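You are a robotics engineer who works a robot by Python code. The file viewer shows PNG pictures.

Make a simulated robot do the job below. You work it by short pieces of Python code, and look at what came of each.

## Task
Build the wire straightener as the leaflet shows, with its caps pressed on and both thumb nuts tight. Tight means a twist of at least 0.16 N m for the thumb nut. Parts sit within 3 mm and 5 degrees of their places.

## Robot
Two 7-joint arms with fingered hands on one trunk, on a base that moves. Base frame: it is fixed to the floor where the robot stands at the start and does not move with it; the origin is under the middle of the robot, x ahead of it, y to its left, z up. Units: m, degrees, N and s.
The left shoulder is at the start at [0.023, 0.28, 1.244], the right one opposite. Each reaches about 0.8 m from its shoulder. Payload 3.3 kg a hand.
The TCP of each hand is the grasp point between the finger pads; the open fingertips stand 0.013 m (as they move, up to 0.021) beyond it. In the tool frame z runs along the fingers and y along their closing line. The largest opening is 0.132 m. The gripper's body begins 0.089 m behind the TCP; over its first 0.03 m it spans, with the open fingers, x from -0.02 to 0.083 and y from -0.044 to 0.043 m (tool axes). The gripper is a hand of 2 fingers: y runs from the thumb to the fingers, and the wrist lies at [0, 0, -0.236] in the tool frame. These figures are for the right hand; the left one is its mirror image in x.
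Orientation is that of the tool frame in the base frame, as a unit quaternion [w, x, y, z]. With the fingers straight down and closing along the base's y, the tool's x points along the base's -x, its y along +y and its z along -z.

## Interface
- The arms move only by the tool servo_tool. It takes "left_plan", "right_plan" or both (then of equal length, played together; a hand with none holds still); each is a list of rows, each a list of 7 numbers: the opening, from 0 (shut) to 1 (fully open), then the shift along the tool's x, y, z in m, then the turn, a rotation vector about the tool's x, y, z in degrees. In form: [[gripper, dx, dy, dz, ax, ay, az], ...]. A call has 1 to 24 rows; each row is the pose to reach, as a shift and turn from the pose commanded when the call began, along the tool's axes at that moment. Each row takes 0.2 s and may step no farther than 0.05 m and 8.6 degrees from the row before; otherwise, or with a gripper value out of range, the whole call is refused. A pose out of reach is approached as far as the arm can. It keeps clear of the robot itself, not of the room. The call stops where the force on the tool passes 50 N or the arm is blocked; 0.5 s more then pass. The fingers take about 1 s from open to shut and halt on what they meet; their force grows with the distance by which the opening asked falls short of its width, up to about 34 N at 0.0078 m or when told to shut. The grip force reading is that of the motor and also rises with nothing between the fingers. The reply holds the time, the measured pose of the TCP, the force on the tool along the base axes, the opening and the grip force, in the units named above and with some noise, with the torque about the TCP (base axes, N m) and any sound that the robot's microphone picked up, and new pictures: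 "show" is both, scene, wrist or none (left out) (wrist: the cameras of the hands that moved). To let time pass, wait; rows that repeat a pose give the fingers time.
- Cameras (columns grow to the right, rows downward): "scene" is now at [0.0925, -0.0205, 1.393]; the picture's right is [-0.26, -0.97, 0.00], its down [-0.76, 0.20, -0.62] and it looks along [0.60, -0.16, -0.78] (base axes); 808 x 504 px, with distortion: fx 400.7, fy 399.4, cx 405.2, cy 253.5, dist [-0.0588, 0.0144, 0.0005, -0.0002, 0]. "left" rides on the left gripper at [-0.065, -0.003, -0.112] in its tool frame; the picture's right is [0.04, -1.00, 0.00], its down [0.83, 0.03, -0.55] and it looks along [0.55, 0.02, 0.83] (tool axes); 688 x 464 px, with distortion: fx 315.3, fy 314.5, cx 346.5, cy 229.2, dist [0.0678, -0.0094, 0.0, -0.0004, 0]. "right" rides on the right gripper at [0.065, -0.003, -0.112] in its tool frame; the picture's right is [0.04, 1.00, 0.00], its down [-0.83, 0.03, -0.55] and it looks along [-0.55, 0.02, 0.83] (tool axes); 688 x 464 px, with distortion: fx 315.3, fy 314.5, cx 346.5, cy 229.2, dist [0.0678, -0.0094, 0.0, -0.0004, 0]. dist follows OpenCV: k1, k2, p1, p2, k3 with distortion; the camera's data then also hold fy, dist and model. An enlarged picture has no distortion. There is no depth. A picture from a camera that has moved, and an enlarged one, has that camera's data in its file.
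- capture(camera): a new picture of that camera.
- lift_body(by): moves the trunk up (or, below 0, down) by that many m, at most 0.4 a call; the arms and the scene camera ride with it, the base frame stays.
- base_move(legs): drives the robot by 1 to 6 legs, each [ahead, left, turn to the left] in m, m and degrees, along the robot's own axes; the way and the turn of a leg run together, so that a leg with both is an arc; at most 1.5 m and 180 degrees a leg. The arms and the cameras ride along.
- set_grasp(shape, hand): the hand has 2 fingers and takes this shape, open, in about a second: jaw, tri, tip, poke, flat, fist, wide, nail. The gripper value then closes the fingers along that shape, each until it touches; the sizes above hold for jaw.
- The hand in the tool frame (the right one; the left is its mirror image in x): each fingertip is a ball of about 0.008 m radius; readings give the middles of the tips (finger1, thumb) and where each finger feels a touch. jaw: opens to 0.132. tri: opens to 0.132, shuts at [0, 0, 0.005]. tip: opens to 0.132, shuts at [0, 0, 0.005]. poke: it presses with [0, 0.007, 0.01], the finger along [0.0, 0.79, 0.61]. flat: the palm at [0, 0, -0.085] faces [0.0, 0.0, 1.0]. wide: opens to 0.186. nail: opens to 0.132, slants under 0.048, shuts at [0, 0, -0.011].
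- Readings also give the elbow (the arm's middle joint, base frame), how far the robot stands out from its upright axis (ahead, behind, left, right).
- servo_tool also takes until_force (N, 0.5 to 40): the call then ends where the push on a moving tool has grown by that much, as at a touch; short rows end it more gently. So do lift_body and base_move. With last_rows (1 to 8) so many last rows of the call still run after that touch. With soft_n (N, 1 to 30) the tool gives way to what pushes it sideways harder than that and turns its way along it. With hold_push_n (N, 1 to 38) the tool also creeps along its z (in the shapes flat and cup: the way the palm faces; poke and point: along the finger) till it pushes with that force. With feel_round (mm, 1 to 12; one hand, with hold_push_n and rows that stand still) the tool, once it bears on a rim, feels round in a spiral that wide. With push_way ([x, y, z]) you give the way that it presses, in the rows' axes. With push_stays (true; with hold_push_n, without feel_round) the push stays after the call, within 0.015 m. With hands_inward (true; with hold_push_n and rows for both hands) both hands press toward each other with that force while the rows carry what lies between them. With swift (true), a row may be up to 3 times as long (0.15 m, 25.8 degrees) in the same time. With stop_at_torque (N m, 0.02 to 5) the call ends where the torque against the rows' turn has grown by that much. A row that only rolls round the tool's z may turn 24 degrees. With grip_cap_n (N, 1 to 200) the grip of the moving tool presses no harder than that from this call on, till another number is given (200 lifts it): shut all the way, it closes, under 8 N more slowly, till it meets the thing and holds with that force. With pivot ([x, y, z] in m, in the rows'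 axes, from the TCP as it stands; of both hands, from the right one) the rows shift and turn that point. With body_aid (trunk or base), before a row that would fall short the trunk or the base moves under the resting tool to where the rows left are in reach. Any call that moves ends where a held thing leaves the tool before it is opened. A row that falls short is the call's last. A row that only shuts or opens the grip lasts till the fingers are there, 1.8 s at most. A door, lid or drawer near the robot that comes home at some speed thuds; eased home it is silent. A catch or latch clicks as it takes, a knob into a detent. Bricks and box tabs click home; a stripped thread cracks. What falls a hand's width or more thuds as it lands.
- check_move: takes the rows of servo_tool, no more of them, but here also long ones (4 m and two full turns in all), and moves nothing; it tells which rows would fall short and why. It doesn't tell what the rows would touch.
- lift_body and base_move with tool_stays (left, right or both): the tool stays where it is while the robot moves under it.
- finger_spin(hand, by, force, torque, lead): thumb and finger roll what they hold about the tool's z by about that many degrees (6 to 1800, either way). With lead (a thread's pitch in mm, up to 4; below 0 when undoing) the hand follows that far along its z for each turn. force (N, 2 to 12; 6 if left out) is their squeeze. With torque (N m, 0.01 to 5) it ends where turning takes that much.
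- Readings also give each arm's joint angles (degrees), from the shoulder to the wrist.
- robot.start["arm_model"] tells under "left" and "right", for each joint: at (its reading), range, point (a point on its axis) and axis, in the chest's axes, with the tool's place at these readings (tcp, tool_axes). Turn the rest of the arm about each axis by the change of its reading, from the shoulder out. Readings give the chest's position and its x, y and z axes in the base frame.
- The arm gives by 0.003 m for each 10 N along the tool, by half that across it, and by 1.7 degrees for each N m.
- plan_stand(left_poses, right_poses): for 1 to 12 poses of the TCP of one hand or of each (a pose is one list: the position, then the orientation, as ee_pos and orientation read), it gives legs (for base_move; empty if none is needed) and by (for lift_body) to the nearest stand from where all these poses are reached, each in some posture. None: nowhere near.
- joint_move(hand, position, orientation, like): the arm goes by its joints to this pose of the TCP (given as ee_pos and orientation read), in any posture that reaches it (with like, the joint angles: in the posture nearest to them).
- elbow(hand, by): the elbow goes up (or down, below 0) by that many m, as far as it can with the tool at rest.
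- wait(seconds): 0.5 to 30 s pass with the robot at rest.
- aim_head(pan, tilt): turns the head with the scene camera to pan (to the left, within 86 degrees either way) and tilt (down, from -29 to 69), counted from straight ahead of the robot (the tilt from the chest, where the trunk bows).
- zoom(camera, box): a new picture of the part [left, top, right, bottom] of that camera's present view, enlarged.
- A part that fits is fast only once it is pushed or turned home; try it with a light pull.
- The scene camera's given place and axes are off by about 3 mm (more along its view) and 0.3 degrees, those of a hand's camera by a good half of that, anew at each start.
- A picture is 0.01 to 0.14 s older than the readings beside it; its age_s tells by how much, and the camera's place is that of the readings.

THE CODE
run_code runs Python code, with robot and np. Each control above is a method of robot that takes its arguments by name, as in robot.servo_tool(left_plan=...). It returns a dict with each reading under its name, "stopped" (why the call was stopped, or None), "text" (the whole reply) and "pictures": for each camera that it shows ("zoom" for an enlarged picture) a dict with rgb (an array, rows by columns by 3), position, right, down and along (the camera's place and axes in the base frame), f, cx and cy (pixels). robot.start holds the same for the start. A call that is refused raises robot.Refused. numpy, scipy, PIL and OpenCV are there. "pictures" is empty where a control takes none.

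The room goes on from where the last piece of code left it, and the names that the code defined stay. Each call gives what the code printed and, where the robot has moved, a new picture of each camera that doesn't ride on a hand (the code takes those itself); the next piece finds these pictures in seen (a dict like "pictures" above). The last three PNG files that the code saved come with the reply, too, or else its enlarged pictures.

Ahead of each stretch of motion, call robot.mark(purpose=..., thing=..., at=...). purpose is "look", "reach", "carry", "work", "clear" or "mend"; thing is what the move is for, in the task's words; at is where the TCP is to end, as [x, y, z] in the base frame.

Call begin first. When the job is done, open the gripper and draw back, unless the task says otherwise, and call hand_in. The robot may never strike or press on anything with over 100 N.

Request:
begin()

```text
The code runs in /workdir/runs/start0.
clock: 0.0
left_ee_pos: [0.3947, 0.1111, 1.1191]
left_orientation: [-0.001, 0.001, 1.0, 0.001]
left_wrist_force: [0.0, -0.7, 0.4]
left_ft_torque: [0.0, 0.03, 0.0]
left_opening: 0.1318
left_grasp_force: 0.2
left_shape: jaw
left_fingertips: [[0.0, 0.073, 0.0051], [-0.0006, -0.0752, 0.0043]]
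left_joint angles: [127.8, 5.4, -105.6, 83.0, -83.7, 37.7, -105.4]
left_elbow: [0.259, 0.2805, 1.4157]
right_ee_pos: [0.2764, -0.2091, 1.1613]
right_orientation: [0.0, 0.001, 1.0, 0.0]
right_wrist_force: [0.8, -0.2, 0.2]
right_ft_torque: [0.01, -0.02, 0.05]
right_opening: 0.132
right_grasp_force: 0.1
right_shape: jaw
right_fingertips: [[0.0002, 0.0738, 0.0047], [-0.0005, -0.0742, 0.0044]]
right_joint angles: [140.6, 31.7, -95.3, 123.7, -83.5, 46.6, 92.8]
right_elbow: [0.1935, -0.4089, 1.444]
trunk travel left (down, up): [-0.525, 0.236]
robot x, y, heading: [0.0011, -0.0013, 0.1]
stands out: [0.485, 0.28, 0.343, 0.47]
chest position: [0.0073, -0.0017, 1.2429]
chest axes: [[0.9998, 0.0, -0.018], [0.0, 1.0, 0.0007], [0.018, -0.0007, 0.9998]]
head pan, tilt: [-14.9, 51.3]
at 0 s; pictures: scene
```

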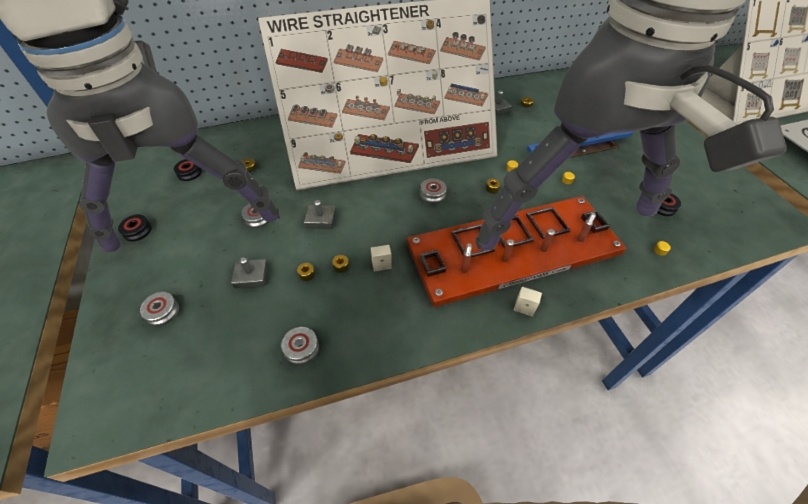

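```python
from PIL import Image
import json
print(robot.start.keys())
print(robot.start['text'][:200])
print(robot.start['arm_model'])
s=robot.start['pictures']['scene']
print({k:v for k,v in s.items() if k!='rgb'})
def zoom(box,name,cam='scene'):
    r=robot.zoom(camera=cam,box=box)
    p=r['pictures']['zoom']
    Image.fromarray(p['rgb']).save(name+'.png')
    return p
z1=zoom([255,0,505,195],'z1')
print(z1['rgb'].shape,{k:v for k,v in z1.items() if k!='rgb'})
z2=zoom([265,15,385,105],'z2')
z3=zoom([375,5,495,95],'z3')
```

```text
dict_keys(['stopped', 'text', 'clock', 'left_ee_pos', 'left_orientation', 'left_wrist_force', 'left_ft_torque', 'left_opening', 'left_grasp_force', 'left_shape', 'left_fingertips', 'left_joint angles', 'left_elbow', 'right_ee_pos', 'right_orientation', 'right_wrist_force', 'right_ft_torque', 'right_opening', 'right_grasp_force', 'right_shape', 'right_fingertips', 'right_joint angles', 'right_elbow', 'trunk travel left (down, up)', 'robot x, y, heading', 'stands out', 'chest position', 'chest axes', 'head pan, tilt', 'pictures', 'arm_model'])
clock: 0.0
left_ee_pos: [0.3947, 0.1111, 1.1191]
left_orientation: [-0.001, 0.001, 1.0, 0.001]
left_wrist_force: [0.0, -0.7, 0.4]
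left_ft_torque: [0.0, 0.03, 0.0]
left_opening: 0.1318
left_grasp_force
{'left': {'at': [127.82, 5.41, -105.56, 83.04, -83.72, 37.73, -105.39], 'range': [[-66.0, 170.0], [-23.0, 147.0], [-147.0, 147.0], [2.0, 144.0], [-84.0, 84.0], [-115.0, 115.0], [-172.0, 172.0]], 'point': [[0.0157, 0.2151, 0.0008], [0.0157, 0.2811, 0.0007], [0.0843, 0.2894, 0.0543], [0.2509, 0.2815, 0.1748], [0.3374, 0.1012, 0.1769], [0.3803, 0.1127, 0.1217], [0.3814, 0.1127, 0.0668]], 'axis': [[0.0, -1.0, 0.0007], [-0.6158, 0.0006, 0.7879], [-0.7844, -0.0947, -0.613], [0.5733, 0.2666, -0.7748], [-0.7499, -0.2102, -0.6272], [-0.2654, 0.9641, -0.0058], [-0.0203, 0.0004, 0.9998]], 'slides': [False, False, False, False, False, False, False], 'tcp': [0.3851, 0.1126, -0.1146], 'tool_axes': [[-0.9998, -0.0001, -0.0203], [-0.0001, 1.0, -0.0004], [0.0203, -0.0004, -0.9998]]}, 'right': {'at': [140.58, 31.75, -95.28, 123.75, -83.53, 46.62, 92.79], 'range': [[-66.0, 170.0], [-23.0, 147.0], [-147.0, 147.0], [2.0, 144.0], [-84.0, 84.0], [-115.0, 115.0], [-172.0, 172.0]], 'point': [[0.0157, -0.2133, 0.0011], [0.0157, -0.2793, 0.0011], [0.0627, -0.3253, 0.0587], [0.1837, -0.4084, 0.2029], [0.2099, -0.2102, 0.2085], [0.2622, -0.2078, 0.1609], [0.2634, -0.2079, 0.106]], 'axis': [[0.0, -1.0, 0.0007], [0.7747, -0.0005, -0.6324], [0.5377, -0.5257, 0.6591], [-0.7407, 0.0788, 0.6672], [0.6708, 0.0334, 0.7409], [-0.0476, 0.9989, -0.0019], [0.0208, -0.0009, -0.9998]], 'slides': [False, False, False, False, False, False, False], 'tcp': [0.2672, -0.208, -0.0753], 'tool_axes': [[-0.9998, 0.0012, -0.0208], [0.0012, 1.0, -0.0009], [0.0208, -0.0009, -0.9998]]}}
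{'position': array([ 0.0925, -0.0205,  1.393 ]), 'right': array([-2.579e-01, -9.662e-01,  2.000e-04]), 'down': array([-0.7566,  0.2019, -0.6219]), 'along': array([ 0.6009, -0.1606, -0.7831]), 'f': 400.7, 'cx': 405.2, 'cy': 253.5, 'fy': 399.4, 'dist': array([-0.0588,  0.0144,  0.0005, -0.0002,  0.    ]), 'model': 'radial', 'age_s': 0.016}
(507, 808, 3) {'position': array([ 0.0925, -0.0205,  1.393 ]), 'right': array([-2.579e-01, -9.662e-01,  2.000e-04]), 'down': array([-0.7566,  0.2019, -0.6219]), 'along': array([ 0.6009, -0.1606, -0.7831]), 'f': 998.1, 'cx': 469.0, 'cy': 653.0, 'age_s': 0.016}
at 0 s; pictures: z1.png, z2.png, z3.png
```

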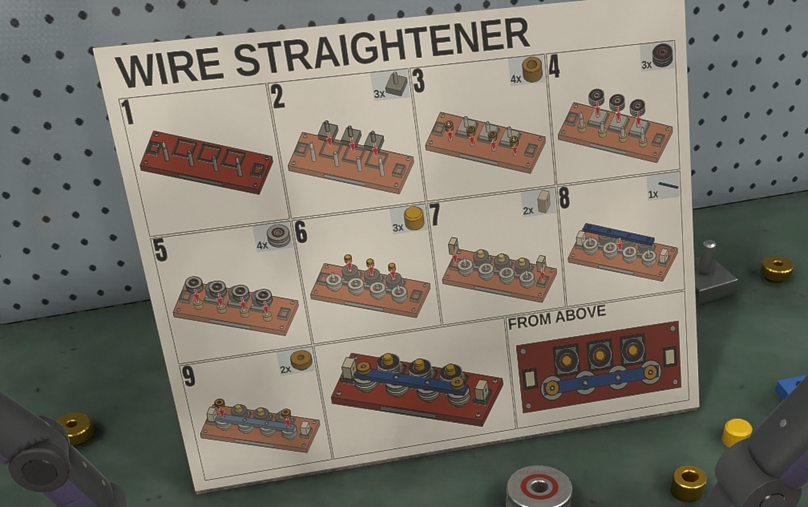

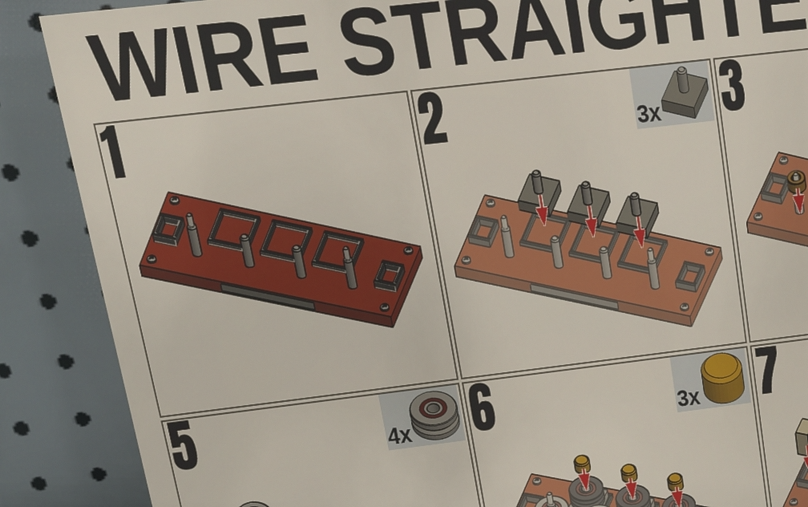

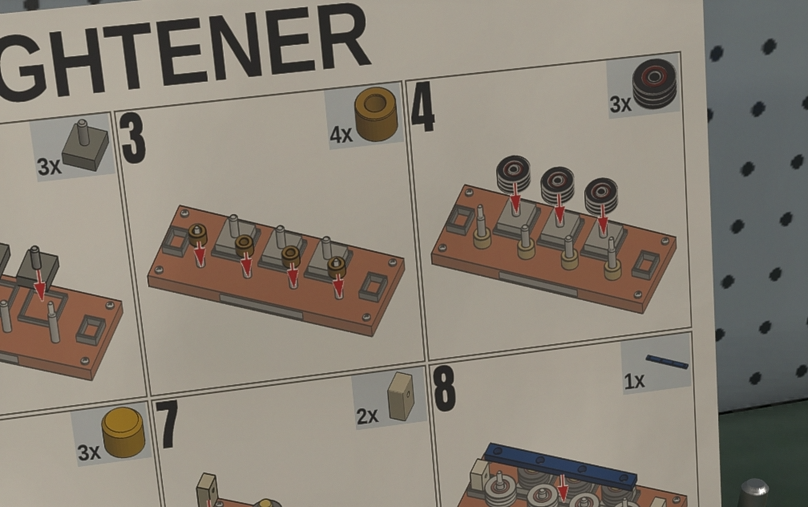

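```python
z=zoom([275,70,395,145],'z1')
z=zoom([385,55,505,130],'z2')
z=zoom([285,120,405,195],'z3')
```

```text
at 0 s; pictures: z1.png, z2.png, z3.png
```

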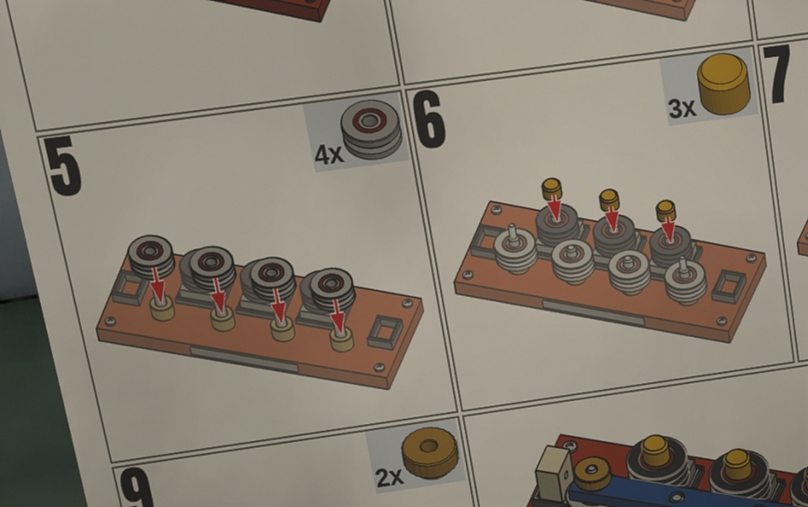

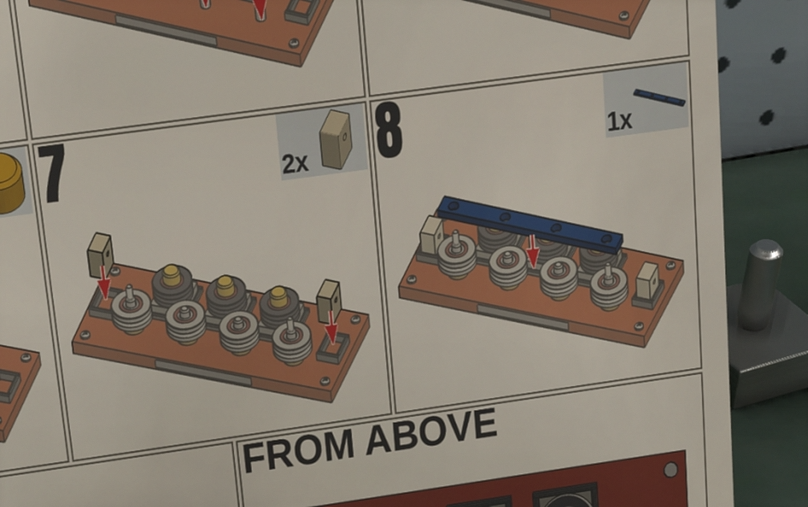

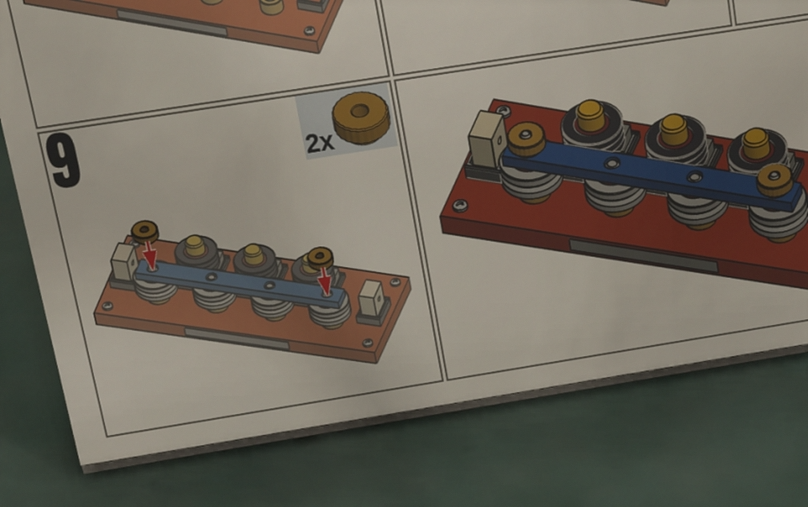

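```python
z=zoom([345,120,425,175],'z1')
z=zoom([418,110,498,165],'z2')
z=zoom([395,180,645,330],'z3')
```

```text
at 0 s; pictures: z1.png, z2.png, z3.png
```

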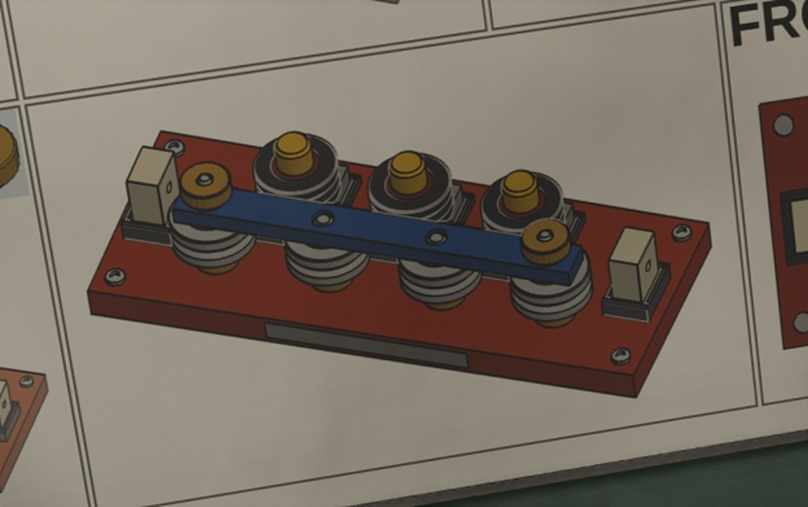

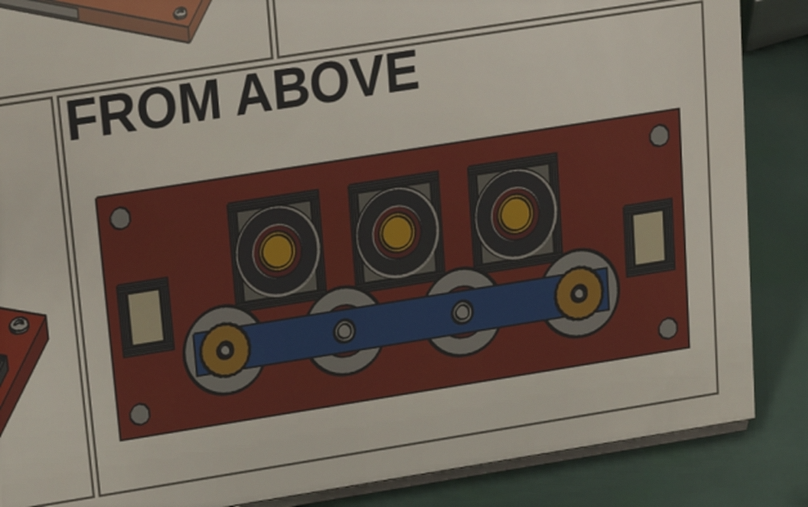

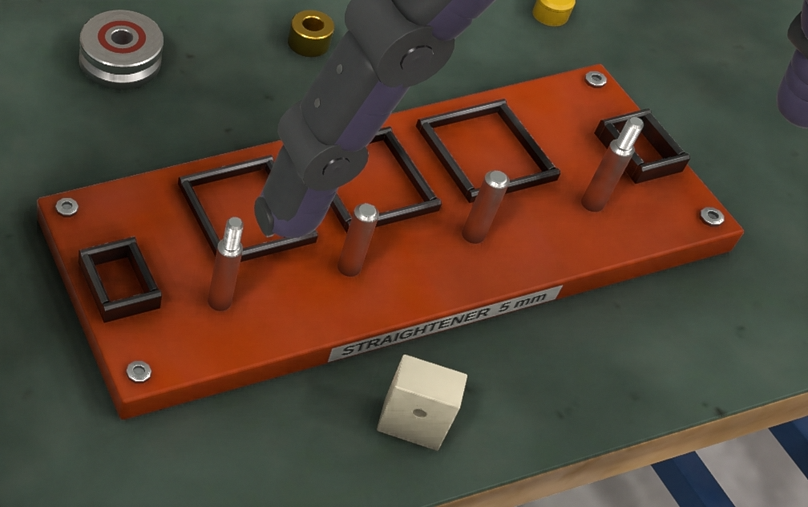

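```python
z=zoom([100,140,350,300],'z1')
z=zoom([200,220,420,380],'z2')
z=zoom([470,80,720,270],'z3')
```

```text
at 0 s; pictures: z1.png, z2.png, z3.png
```

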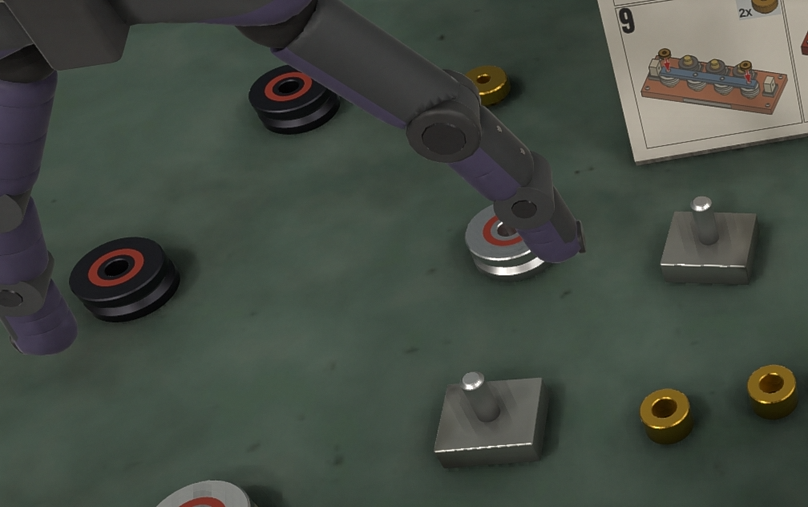

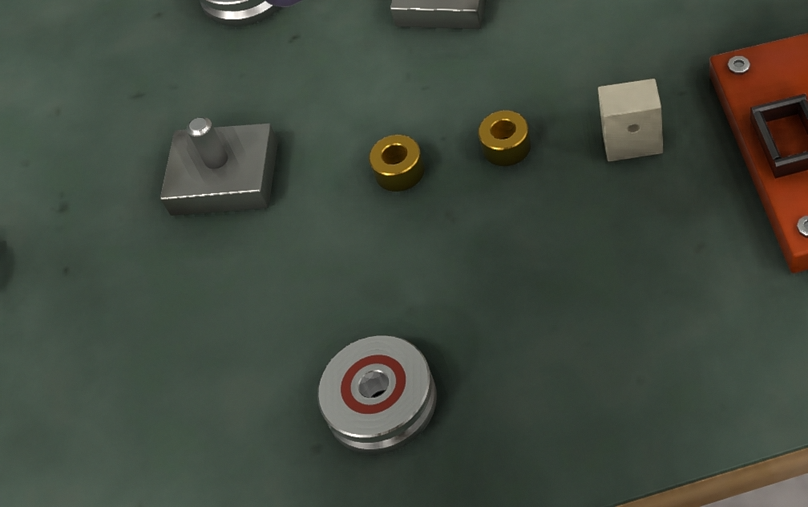

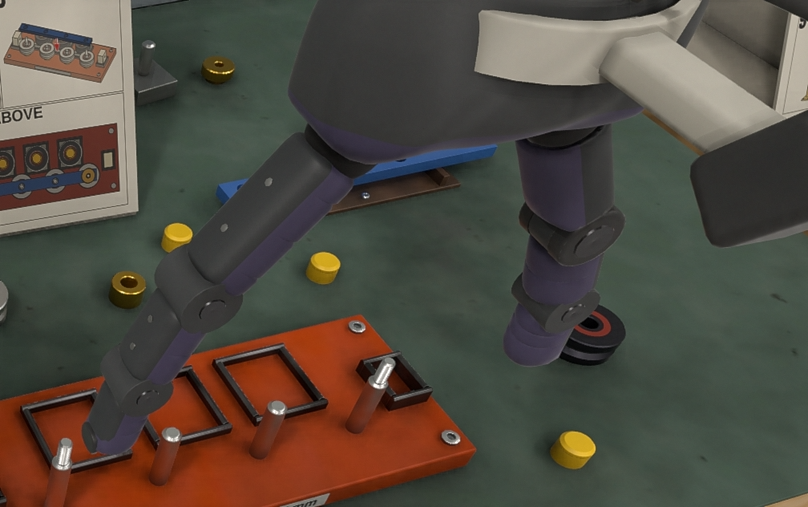

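```python
import cv2
def cap(cam,name=None):
    r=robot.capture(camera=cam)
    p=r['pictures'][cam]
    if name: Image.fromarray(p['rgb']).save(name+'.png')
    return p
L0=cap('left','l');R0=cap('right','r');S0=cap('scene','s')
for p in (L0,R0): print({k:v for k,v in p.items() if k!='rgb'})
```

```text
{'position': array([0.4581, 0.1075, 1.2322]), 'right': array([-3.970e-02, -9.992e-01, -9.000e-04]), 'down': array([-0.8321,  0.0325,  0.5537]), 'along': array([-0.5532,  0.0227, -0.8327]), 'f': 315.3, 'cx': 346.5, 'cy': 229.2, 'fy': 314.5, 'dist': array([ 0.0678, -0.0094,  0.    , -0.0004,  0.    ]), 'model': 'radial', 'age_s': 0.034}
{'position': array([ 0.2111, -0.2115,  1.2718]), 'right': array([-0.0394,  0.9992,  0.0011]), 'down': array([0.8335, 0.0323, 0.5516]), 'along': array([ 0.5512,  0.0227, -0.834 ]), 'f': 315.3, 'cx': 346.5, 'cy': 229.2, 'fy': 314.5, 'dist': array([ 0.0678, -0.0094,  0.    , -0.0004,  0.    ]), 'model': 'radial', 'age_s': 0.024}
at 0 s; pictures: l.png, r.png, s.png
```

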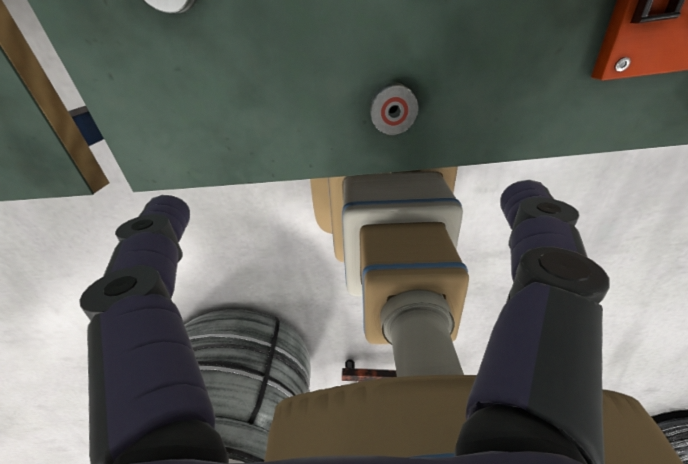

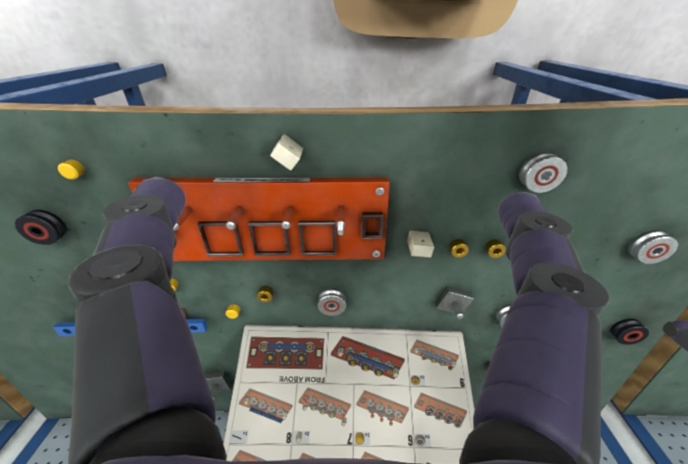

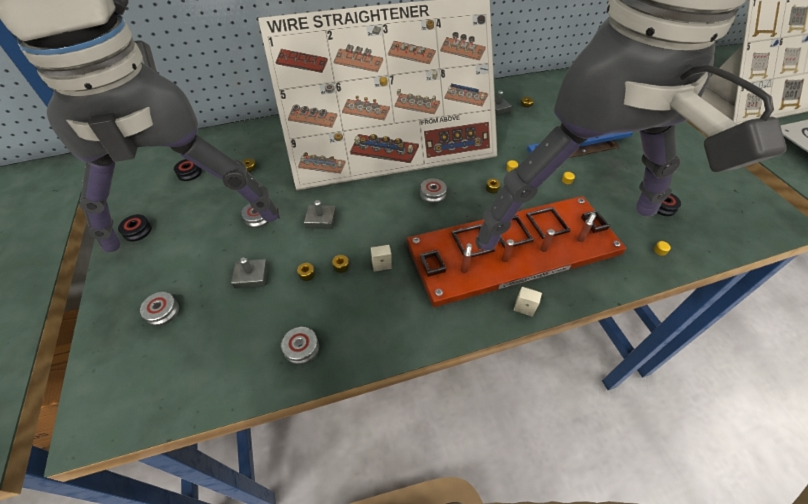

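```python
from scipy.spatial.transform import Rotation as Rot
def ray(p,uv):
    fy=p.get('fy',p['f'])
    if 'dist' in p and p['dist'] is not None:
        K=np.array([[p['f'],0,p['cx']],[0,fy,p['cy']],[0,0,1.]])
        n=cv2.undistortPointsIter(np.array([[uv]],float),K,np.array(p['dist'],float),None,None,(cv2.TERM_CRITERIA_COUNT|cv2.TERM_CRITERIA_EPS,50,1e-9))[0,0]
    else:
        n=np.array([(uv[0]-p['cx'])/p['f'],(uv[1]-p['cy'])/fy])
    d=n[0]*np.array(p['right'])+n[1]*np.array(p['down'])+np.array(p['along'])
    return np.array(p['position'],float),d/np.linalg.norm(d)
def onz(p,uv,z):
    o,d=ray(p,uv); return o+d*(z-o[2])/d[2]
def proj(p,X):
    X=np.atleast_2d(np.array(X,float))-np.array(p['position'])
    x=X@np.array(p['right']);y=X@np.array(p['down']);z=X@np.array(p['along'])
    x=x/z;y=y/z
    if 'dist' in p and p['dist'] is not None:
        k1,k2,p1,p2,k3=p['dist'];r2=x*x+y*y
        f=1+k1*r2+k2*r2*r2+k3*r2**3
        x,y=x*f+2*p1*x*y+p2*(r2+2*x*x),y*f+p1*(r2+2*y*y)+2*p2*x*y
    return np.stack([p['cx']+p['f']*x,p['cy']+p.get('fy',p['f'])*y],1)
def tri(*obs):
    A=np.zeros((3,3));b=np.zeros(3);rs=[]
    for p,uv in obs:
        o,d=ray(p,uv);M=np.eye(3)-np.outer(d,d);A+=M;b+=M@o;rs.append((o,M))
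    X=np.linalg.solve(A,b)
    return X,[round(float(np.linalg.norm(M@(X-o)))*1000,2) for o,M in rs]
np.set_printoptions(precision=4,suppress=True,linewidth=160)
ZR1=zoom([170,160,400,290],'z1','right')
ZS1=zoom([400,180,640,320],'z2')
ZL1=zoom([560,0,688,100],'z3','left')
for p in (ZR1,ZS1,ZL1): print(p['rgb'].shape,{k:v for k,v in p.items() if k!='rgb'})
```

```text
(459, 688, 3) {'position': array([ 0.2111, -0.2115,  1.2718]), 'right': array([-0.0394,  0.9992,  0.0011]), 'down': array([0.8335, 0.0323, 0.5516]), 'along': array([ 0.5512,  0.0227, -0.834 ]), 'f': 958.0, 'cx': 525.6, 'cy': 242.0, 'age_s': 0.024}
(507, 808, 3) {'position': array([ 0.0925, -0.0205,  1.393 ]), 'right': array([-0.2579, -0.9662,  0.0002]), 'down': array([-0.7566,  0.2019, -0.6219]), 'along': array([ 0.6009, -0.1606, -0.7831]), 'f': 1320.3, 'cx': 17.2, 'cy': 265.4, 'age_s': 0.016}
(459, 688, 3) {'position': array([0.4581, 0.1075, 1.2322]), 'right': array([-0.0397, -0.9992, -0.0009]), 'down': array([-0.8321,  0.0325,  0.5537]), 'along': array([-0.5532,  0.0227, -0.8327]), 'f': 1494.1, 'cx': -896.1, 'cy': 1034.4, 'age_s': 0.034}
at 0 s; pictures: z1.png, z2.png, z3.png
```

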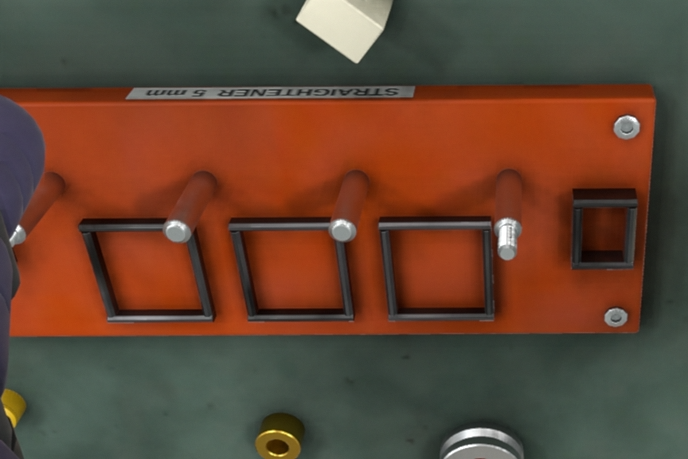

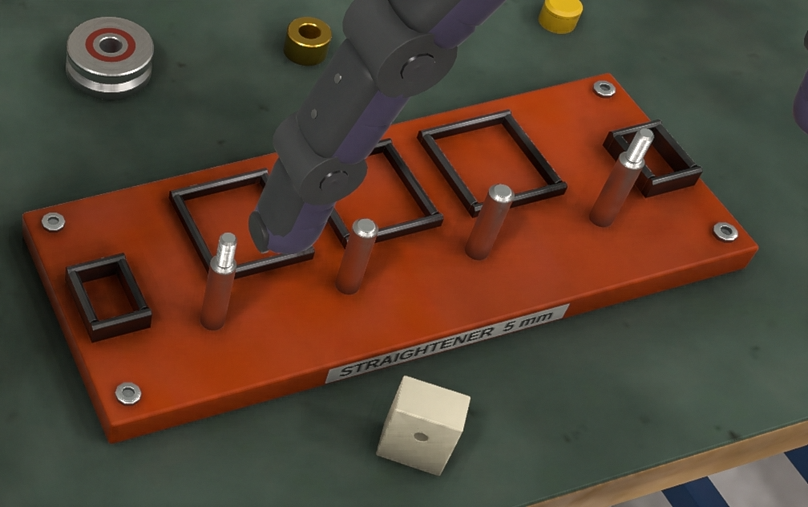

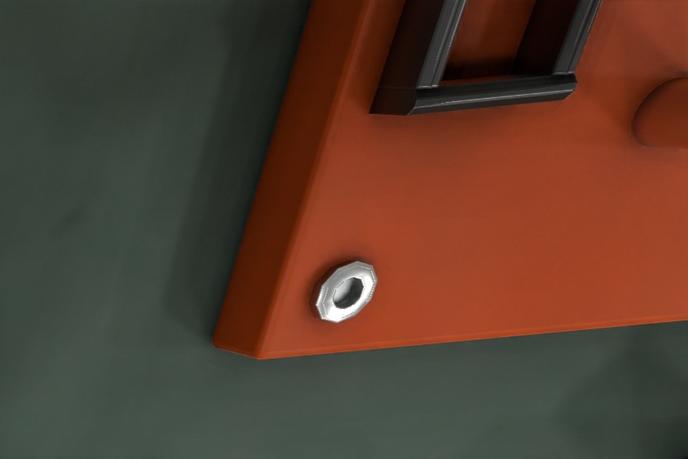

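```python
print('screw near-left',tri((ZS1,(128.5,392)),(ZR1,(626.5,127)),(ZL1,(346,291))))
print(tri((ZS1,(128.5,392)),(ZR1,(626.5,127))),tri((ZS1,(128.5,392)),(ZL1,(346,291))),tri((ZR1,(626.5,127)),(ZL1,(346,291))))
print('screw far-left',tri((ZS1,(53,220.5)),(ZR1,(616,317))))
print('pin1 top',tri((ZS1,(227,238)),(ZR1,(507,254))))
print('pin2 top',tri((ZS1,(364,227)),(ZR1,(343,231))))
print('pin3 top',tri((ZS1,(501,192)),(ZR1,(178,232))))
print('corner bottom', tri((ZS1,(113,443)),(ZL1,(213,345))), tri((ZS1,(113,443)),(ZR1,(653,85))))
print('corner top', tri((ZS1,(109,427)),(ZL1,(261,358)),(ZR1,(656,97))))
print('roller',tri((S0,(299.5,341.5)),(L0,(395,110.5)),(R0,(544.5,175))))
```

```text
screw near-left (array([ 0.404 , -0.1568,  0.8777]), [1.49, 2.57, 1.21])
(array([ 0.4063, -0.1573,  0.8746]), [1.89, 1.89]) (array([ 0.4029, -0.1569,  0.8765]), [0.08, 0.08]) (array([ 0.4045, -0.1564,  0.879 ]), [1.79, 1.79])
screw far-left (array([ 0.5153, -0.152 ,  0.8762]), [1.92, 1.92])
pin1 top (array([ 0.438 , -0.2103,  0.9344]), [2.16, 2.16])
pin2 top (array([ 0.4412, -0.2828,  0.9159]), [2.04, 2.04])
pin3 top (array([ 0.4437, -0.3551,  0.9172]), [2.08, 2.08])
corner bottom (array([ 0.3897, -0.1462,  0.8564]), [0.36, 0.36]) (array([ 0.3908, -0.1453,  0.8599]), [2.56, 2.56])
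corner top (array([ 0.3903, -0.1443,  0.8749]), [2.18, 0.68, 2.26])
roller (array([0.3744, 0.0582, 0.8765]), [0.59, 1.6, 2.12])
at 0 s; pictures: none, as the robot has not moved
```

```python
import time
def ortho(p,z,x0,x1,y0,y1,res,name=None,grid=None):
    xs=np.arange(x1,x0,-res);ys=np.arange(y1,y0,-res)
    YY,XX=np.meshgrid(ys,xs)
    P=np.stack([XX.ravel(),YY.ravel(),np.full(XX.size,z)],1)
    uv=proj(p,P).astype(np.float32)
    zz=(P-np.array(p['position']))@np.array(p['along'])
    uv[zz<0.02]=-10
    im=cv2.remap(p['rgb'],uv[:,0].reshape(XX.shape),uv[:,1].reshape(XX.shape),cv2.INTER_CUBIC)
    if grid:
        im=im.copy()
        for x in np.arange(np.ceil(x0/grid)*grid,x1,grid):
            r=int(round((x1-x)/res));cv2.line(im,(0,r),(12,r),(255,255,0),1);cv2.putText(im,'%.3f'%x,(14,r+4),0,0.35,(255,255,0),1)
            for y in np.arange(np.ceil(y0/grid)*grid,y1,grid):
                c=int(round((y1-y)/res));cv2.drawMarker(im,(c,r),(0,255,255),cv2.MARKER_CROSS,5,1)
        for y in np.arange(np.ceil(y0/grid)*grid,y1,grid):
            c=int(round((y1-y)/res));cv2.line(im,(c,0),(c,12),(255,255,0),1);cv2.putText(im,'%.3f'%y,(c-18,24),0,0.35,(255,255,0),1)
    if name: Image.fromarray(im).save(name+'.png')
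    return im
ortho(S0,0.865,0.2,1.05,-0.95,0.5,0.0012,'z1',0.1)
ortho(R0,0.865,0.2,1.05,-0.95,0.5,0.0012,'z2',0.1)
for n,uv,h in [('slA',(249,272),.012),('slB',(319,215),.012),('slC',(501,105),.012),('sp1',(306,270),.006),('sp2',(340,262),.006),('sp3',(493,185),.006),('nut1',(248,164),.005),('nut2',(527,101),.005),('cap1',(512,165),.006),('cap2',(568,177),.006),('cap3',(662,247),.006),('bl1',(134,227),.008),('bl2',(188,169),.008),('bl3',(668,205),.008),('si1',(159,307),.008),('si2',(299,345),.008),('si3',(433,190),.008),('si4',(255,213),.008),('g1',(381,257),.018),('g2',(528,301),.018),('leafL',(297,189),0),('leafR',(497,156),0),('edge',(47,478),0),('edge',(790,254),0)]:
    print(n,onz(S0,uv,0.858+h))
```

```text
slA [0.522  0.1268 0.87  ]
slB [0.6204 0.     0.87  ]
slC [ 0.8767 -0.4685  0.87  ]
sp1 [0.5069 0.0369 0.864 ]
sp2 [ 0.5089 -0.0197  0.864 ]
sp3 [ 0.6205 -0.34    0.864 ]
nut1 [0.8147 0.1257 0.863 ]
nut2 [ 0.8888 -0.5452  0.863 ]
cap1 [ 0.6678 -0.4024  0.864 ]
cap2 [ 0.6049 -0.4973  0.864 ]
cap3 [ 0.3969 -0.5669  0.864 ]
bl1 [0.6841 0.3325 0.866 ]
bl2 [0.8287 0.2471 0.866 ]
bl3 [ 0.4824 -0.6448  0.866 ]
si1 [0.4927 0.267  0.866 ]
si2 [0.3742 0.0613 0.866 ]
si3 [ 0.6345 -0.2208  0.866 ]
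si4 [0.6608 0.1143 0.866 ]
g1 [ 0.4923 -0.0864  0.876 ]
g2 [ 0.3523 -0.2825  0.876 ]
leafL [0.7152 0.0336 0.858 ]
leafR [ 0.7101 -0.3882  0.858 ]
edge [0.2768 0.3827 0.858 ]
edge [ 0.3253 -0.7938  0.858 ]
at 0 s; pictures: z1.png, z2.png
```

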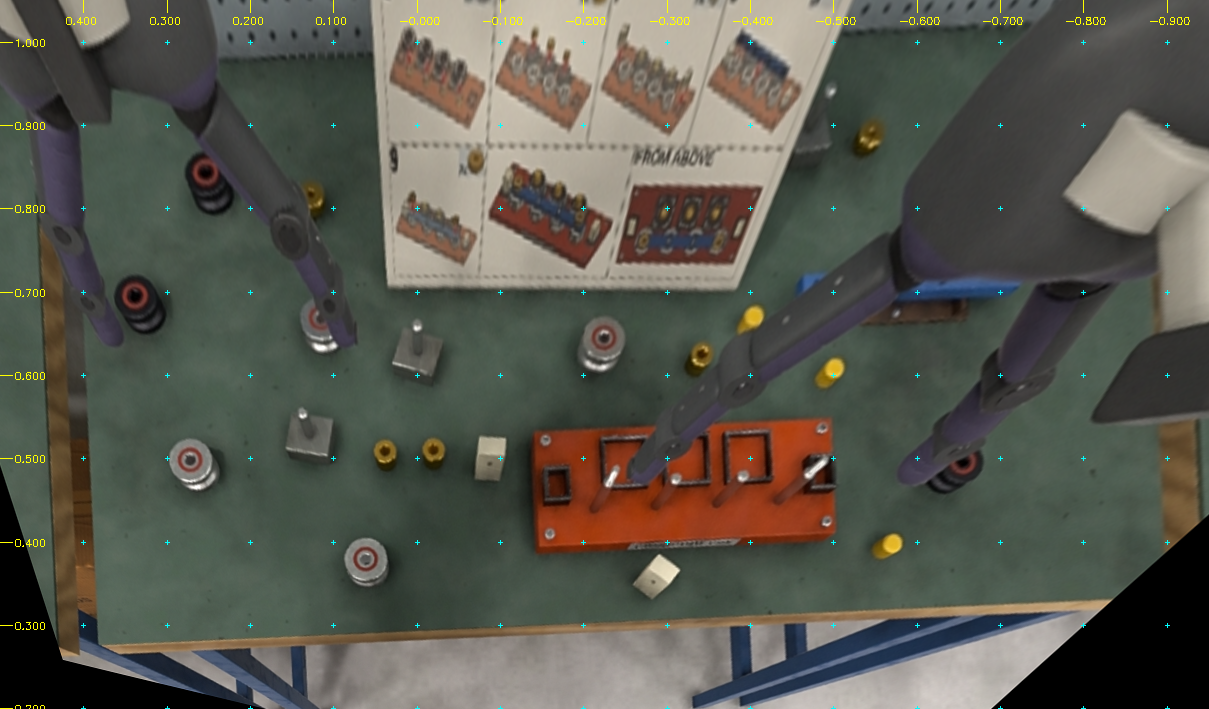

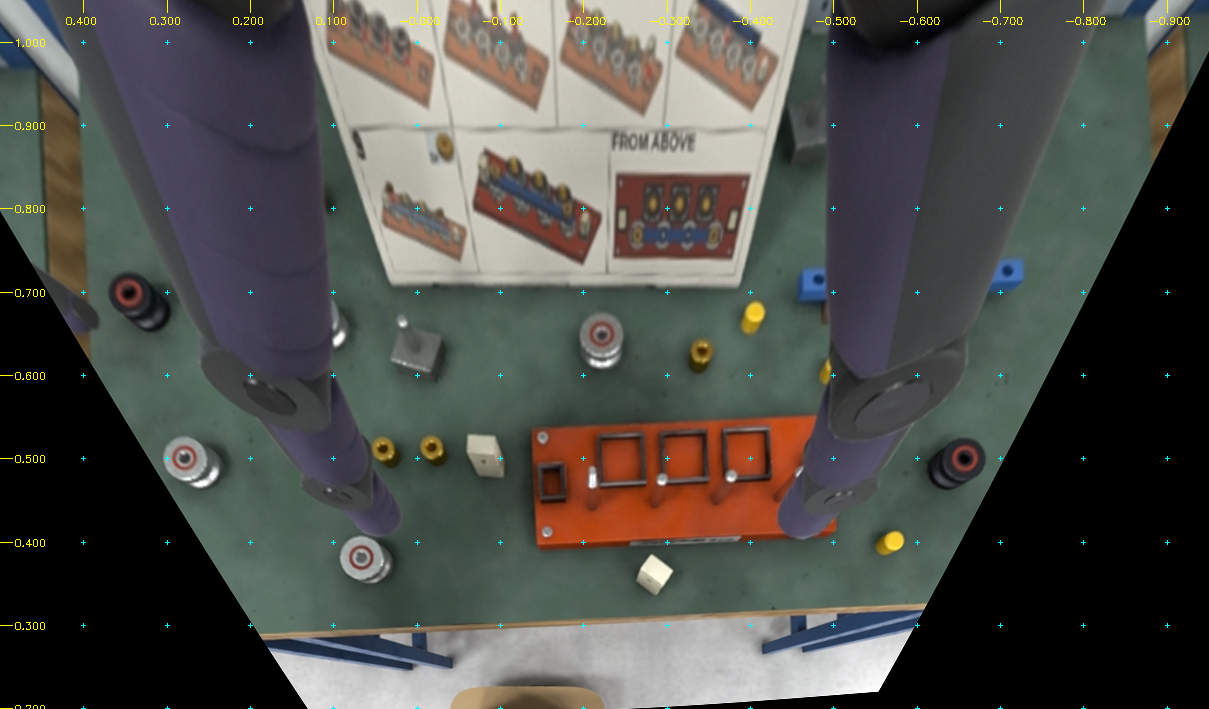

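```python
def Rdown(yaw,tilt=0,tdir=0):
    R=Rot.from_euler('z',yaw,degrees=True)*Rot.from_euler('y',180,degrees=True)
    if tilt:
        # fingers lean toward heading tdir
        ax=np.array([np.sin(np.radians(tdir)),-np.cos(np.radians(tdir)),0])
        R=Rot.from_rotvec(ax*np.radians(tilt))*R
    return R
def q(R):
    x,y,z,w=R.as_quat(); return [float(w),float(x),float(y),float(z)]
def fromq(o): return Rot.from_quat([o[1],o[2],o[3],o[0]])
def pose(p,R): return [float(v) for v in p]+q(R)
print(Rdown(0,20,0).apply([0,0,1]))
parts=dict(slA=(0.522,0.127),slB=(0.62,0),slC=(0.877,-0.4685),nut1=(0.815,0.126),nut2=(0.889,-0.545),bl1=(0.684,0.3325),bl2=(0.829,0.247),bl3=(0.482,-0.645),si2=(0.374,0.061),bar=(0.70,-0.58),pk1=(0.495,-0.245),pk3=(0.5,-0.39))
for n,(x,y) in parts.items():
    for h in ('left','right'):
        r=robot.plan_stand(**{h+'_poses':[pose((x,y,0.875),Rdown(0)),pose((x,y,0.96),Rdown(0))]})
        print(n,h,{k:v for k,v in r.items() if k in('legs','by')} if r else r)
print(r)
```

```text
[ 0.342   0.     -0.9397]
slA left {'legs': [[0.075, -0.075, 0.0]], 'by': 0.0}
slA right {'legs': [[0.075, 0.15, 0.0], [0.0, 0.0, 15.0]], 'by': 0.0}
slB left {'legs': [[0.15, -0.075, 0.0], [0.0, 0.0, -15.0]], 'by': 0.0}
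slB right {'legs': [[0.15, 0.075, 0.0], [0.0, 0.0, 15.0]], 'by': 0.0}
slC left {'legs': [[0.225, -0.375, 0.0], [0.0, 0.0, -60.0]], 'by': -0.1}
slC right {'legs': [[0.225, -0.3, 0.0], [0.0, 0.0, 60.0]], 'by': -0.1}
nut1 left {'legs': [[0.15, 0.0, 0.0], [0.0, 0.0, -60.0]], 'by': 0.0}
nut1 right {'legs': [[0.15, 0.075, 0.0], [0.0, 0.0, 60.0]], 'by': -0.1}
nut2 left {'legs': [[0.225, -0.525, 0.0], [0.0, 0.0, -60.0]], 'by': -0.1}
nut2 right {'legs': [[0.225, -0.3, 0.0], [0.0, 0.0, 60.0]], 'by': -0.1}
bl1 left {'legs': [[0.15, 0.0, 0.0], [0.0, 0.0, -15.0]], 'by': -0.1}
bl1 right {'legs': [[0.075, 0.075, 0.0], [0.0, 0.0, 90.0]], 'by': 0.0}
bl2 left {'legs': [[0.15, 0.075, 0.0], [0.0, 0.0, -60.0]], 'by': 0.0}
bl2 right {'legs': [[0.15, 0.075, 0.0], [0.0, 0.0, 90.0]], 'by': 0.0}
bl3 left {'legs': [[0.15, -0.6, 0.0], [0.0, 0.0, -15.0]], 'by': 0.0}
bl3 right {'legs': [[0.15, -0.075, 0.0]], 'by': 0.0}
si2 left {'legs': [], 'by': 0.0}
si2 right {'legs': [[0.0, 0.0, 15.0]], 'by': 0.0}
bar left {'legs': [[0.225, -0.525, 0.0], [0.0, 0.0, -30.0]], 'by': -0.1}
bar right {'legs': [[0.225, -0.3, 0.0]], 'by': -0.1}
pk1 left {'legs': [[0.15, -0.3, 0.0]], 'by': 0.0}
pk1 right {'legs': [[0.075, 0.0, 0.0]], 'by': 0.0}
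pk3 left {'legs': [[0.15, -0.45, 0.0]], 'by': 0.0}
pk3 right {'legs': [[0.075, 0.0, 0.0]], 'by': 0.0}
{'stopped': None, 'text': 'legs: [[0.075, 0.0, 0.0]]\nby: 0.0', 'legs': [[0.075, 0.0, 0.0]], 'by': 0.0, 'pictures': {}}
at 0 s; pictures: scene
```

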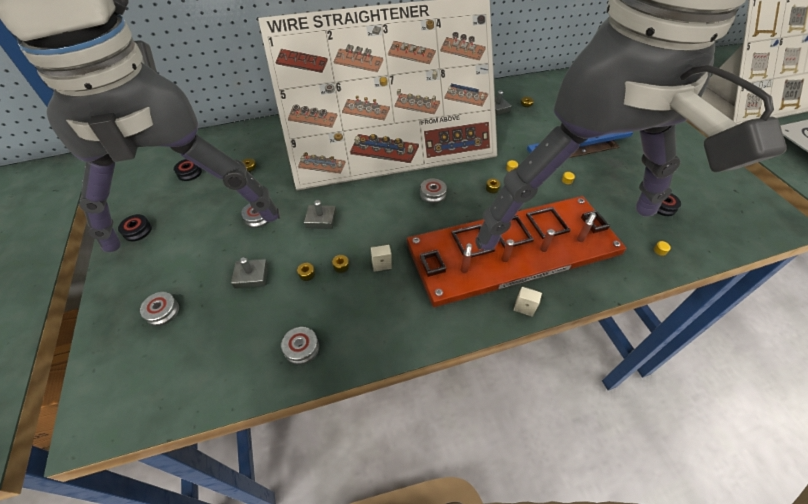

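```python
z=zoom([0,330,400,504],'z1')
z=zoom([408,250,808,504],'z2')
z=zoom([150,120,550,400],'z3','left')
```

```text
at 0 s; pictures: z1.png, z2.png, z3.png
```

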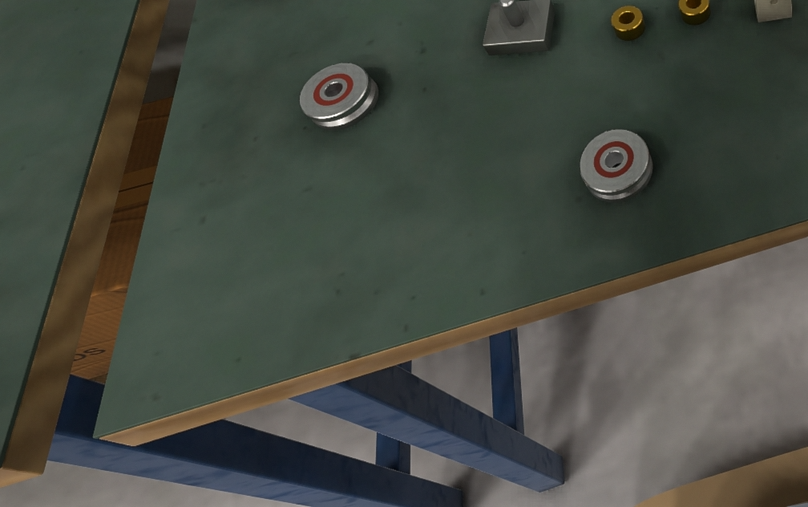

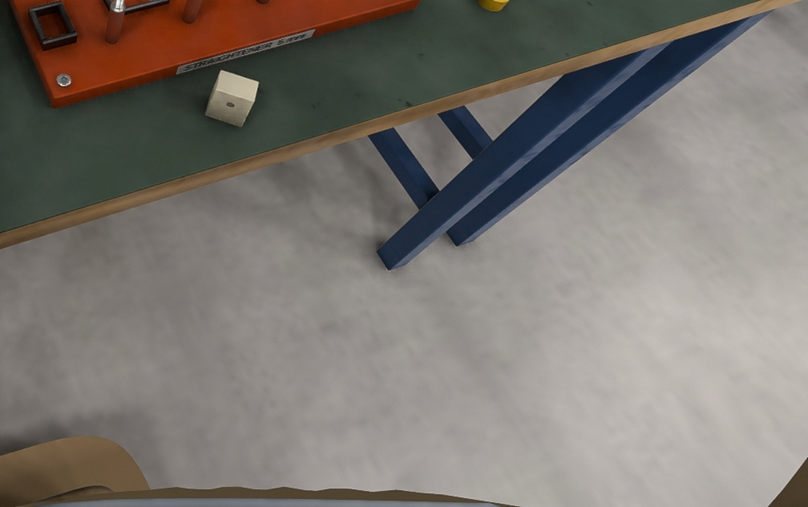

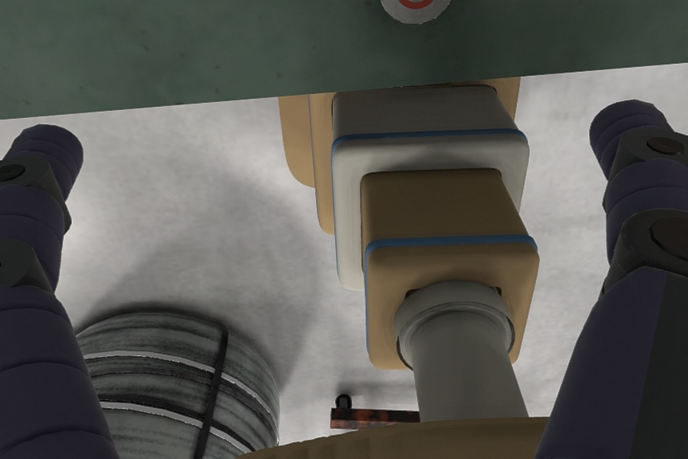

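```python
rs=[robot.capture(camera='right') for i in range(12)]
print(rs[0].keys()); print(rs[0]['text'])
P=np.array([r['pictures']['right']['position'] for r in rs]);A=np.array([r['pictures']['right']['along'] for r in rs])
print(P.mean(0),P.std(0),A.mean(0),A.std(0))
for uv in [(272,502),(610,388)]: print('leg',onz(S0,uv,0))
# column
for n,a,b in [('tan front',(362,267),(466,263)),('tan back',(365,343),(462,338)),('white front',(343,206),(460,202))]:
    for z in (0.6,0.7,0.8,0.9):
        print(n,z,onz(L0,a,z),onz(L0,b,z))
z=zoom([215,245,285,295],'z1');ZA=z
z=zoom([285,190,355,240],'z2');ZB=z
z=zoom([425,275,485,325],'z3','right');ZB2=z
```

```text
dict_keys(['stopped', 'text', 'taken', 'pictures'])
taken
[ 0.2111 -0.2115  1.2718] [0. 0. 0.] [ 0.5512  0.0227 -0.834 ] [0. 0. 0.]
leg [0.3353 0.3312 0.    ]
leg [ 0.3808 -0.8528  0.    ]
tan front 0.6 [-0.0823  0.089   0.6   ] [-0.0782 -0.1775  0.6   ]
tan front 0.7 [0.0031 0.0919 0.7   ] [ 0.0066 -0.1324  0.7   ]
tan front 0.8 [0.0886 0.0948 0.8   ] [ 0.0915 -0.0873  0.8   ]
tan front 0.9 [0.1741 0.0978 0.9   ] [ 0.1763 -0.0422  0.9   ]
tan back 0.6 [-0.3933  0.0838  0.6   ] [-0.3766 -0.2129  0.6   ]
tan back 0.7 [-0.2586  0.0875  0.7   ] [-0.2446 -0.1623  0.7   ]
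tan back 0.8 [-0.1239  0.0913  0.8   ] [-0.1125 -0.1116  0.8   ]
tan back 0.9 [0.0107 0.095  0.9   ] [ 0.0195 -0.0609  0.9   ]
white front 0.6 [0.1025 0.1302 0.6   ] [ 0.102  -0.1343  0.6   ]
white front 0.7 [0.1587 0.1266 0.7   ] [ 0.1583 -0.096   0.7   ]
white front 0.8 [0.215 0.123 0.8  ] [ 0.2146 -0.0578  0.8   ]
white front 0.9 [0.2712 0.1194 0.9   ] [ 0.271  -0.0195  0.9   ]
at 0 s; pictures: z1.png, z2.png, z3.png
```

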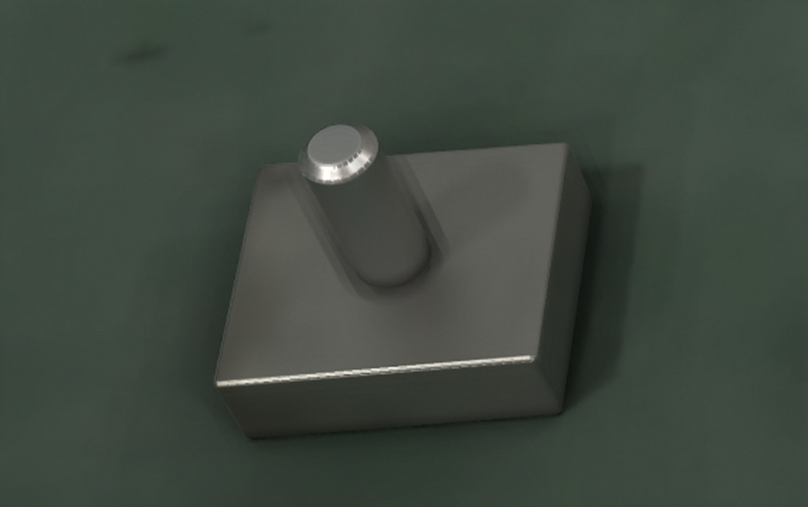

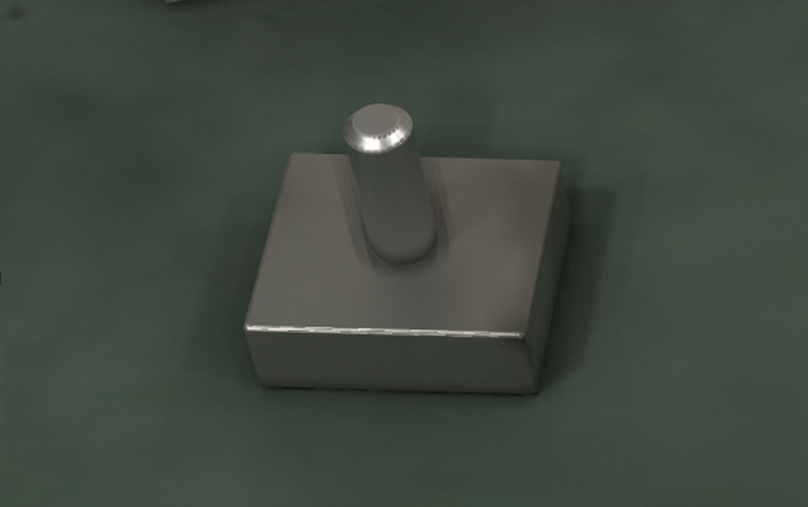

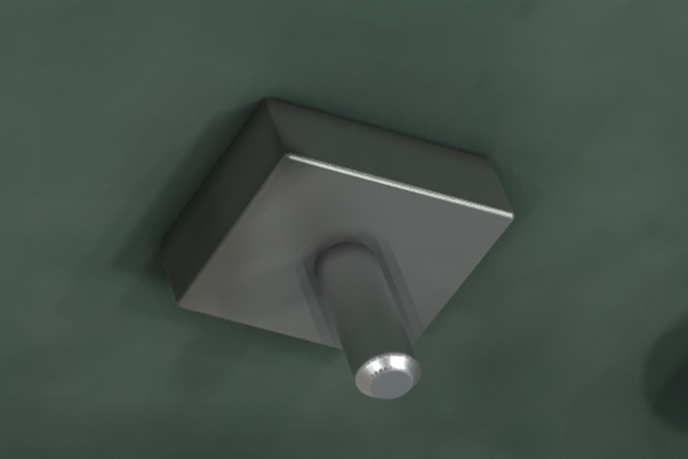

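```python
def height(p,uvb,uvt,z0):
    B=onz(p,uvb,z0);o,d=ray(p,uvt)
    t=((B-o)[:2]@d[:2])/(d[:2]@d[:2]);return (o+t*d)[2]-z0
ZT=0.857
print(height(ZA,(249,438),(216,384),ZT),height(ZA,(563,412),(535,358),ZT),height(ZB,(261,387),(246,327),ZT),height(ZB,(537,393),(524,335),ZT))
def quad(p,uvs,z):
    C=np.array([onz(p,uv,z) for uv in uvs]);c=C.mean(0)
    for i in range(len(C)):
        d=C[(i+1)%len(C)]-C[i];print('  side %.1f mm  heading %.1f'%(np.linalg.norm(d)*1000,np.degrees(np.arctan2(d[1],d[0]))))
    print('  centre',c);return C
CA=quad(ZA,[(260,166),(567,143),(535,358),(216,384)],ZT+.018)
CB=quad(ZB,[(290,153),(561,161),(524,335),(246,327)],ZT+.018)
print('pin base A',onz(ZA,(393,256),ZT+.018),'top',height(ZA,tuple(proj(ZA,[*CA.mean(0)[:2],ZT])[0]),(335,145),ZT))
print('pin top B',height(ZB,tuple(proj(ZB,[*CB.mean(0)[:2],ZT])[0]),(376,120),ZT))
print('pin dia',np.linalg.norm(onz(ZB,(343,130),ZT+.05)-onz(ZB,(413,127),ZT+.05)))
ZP3=zoom([515,200,615,255],'z1')
ZP4=zoom([290,205,390,265],'z2','right')
ZP5=zoom([190,205,290,265],'z3','right')
```

```text
0.015373039948083922 0.015438926922873186 0.015600925944071475 0.015278362593710959
  side 49.3 mm  heading -99.4
  side 42.9 mm  heading 170.8
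  side 49.1 mm  heading 80.8
  side 43.1 mm  heading -8.9
  centre [0.5204 0.1255 0.875 ]
  side 49.7 mm  heading -107.3
  side 43.1 mm  heading 162.6
  side 49.1 mm  heading 72.8
  side 43.2 mm  heading -16.6
  centre [ 0.6178 -0.0023  0.875 ]
pin base A [0.5214 0.1258 0.875 ] top 0.048272463270803256
pin top B 0.048225412910470666
pin dia 0.011957845674583578
at 0 s; pictures: z1.png, z2.png, z3.png
```

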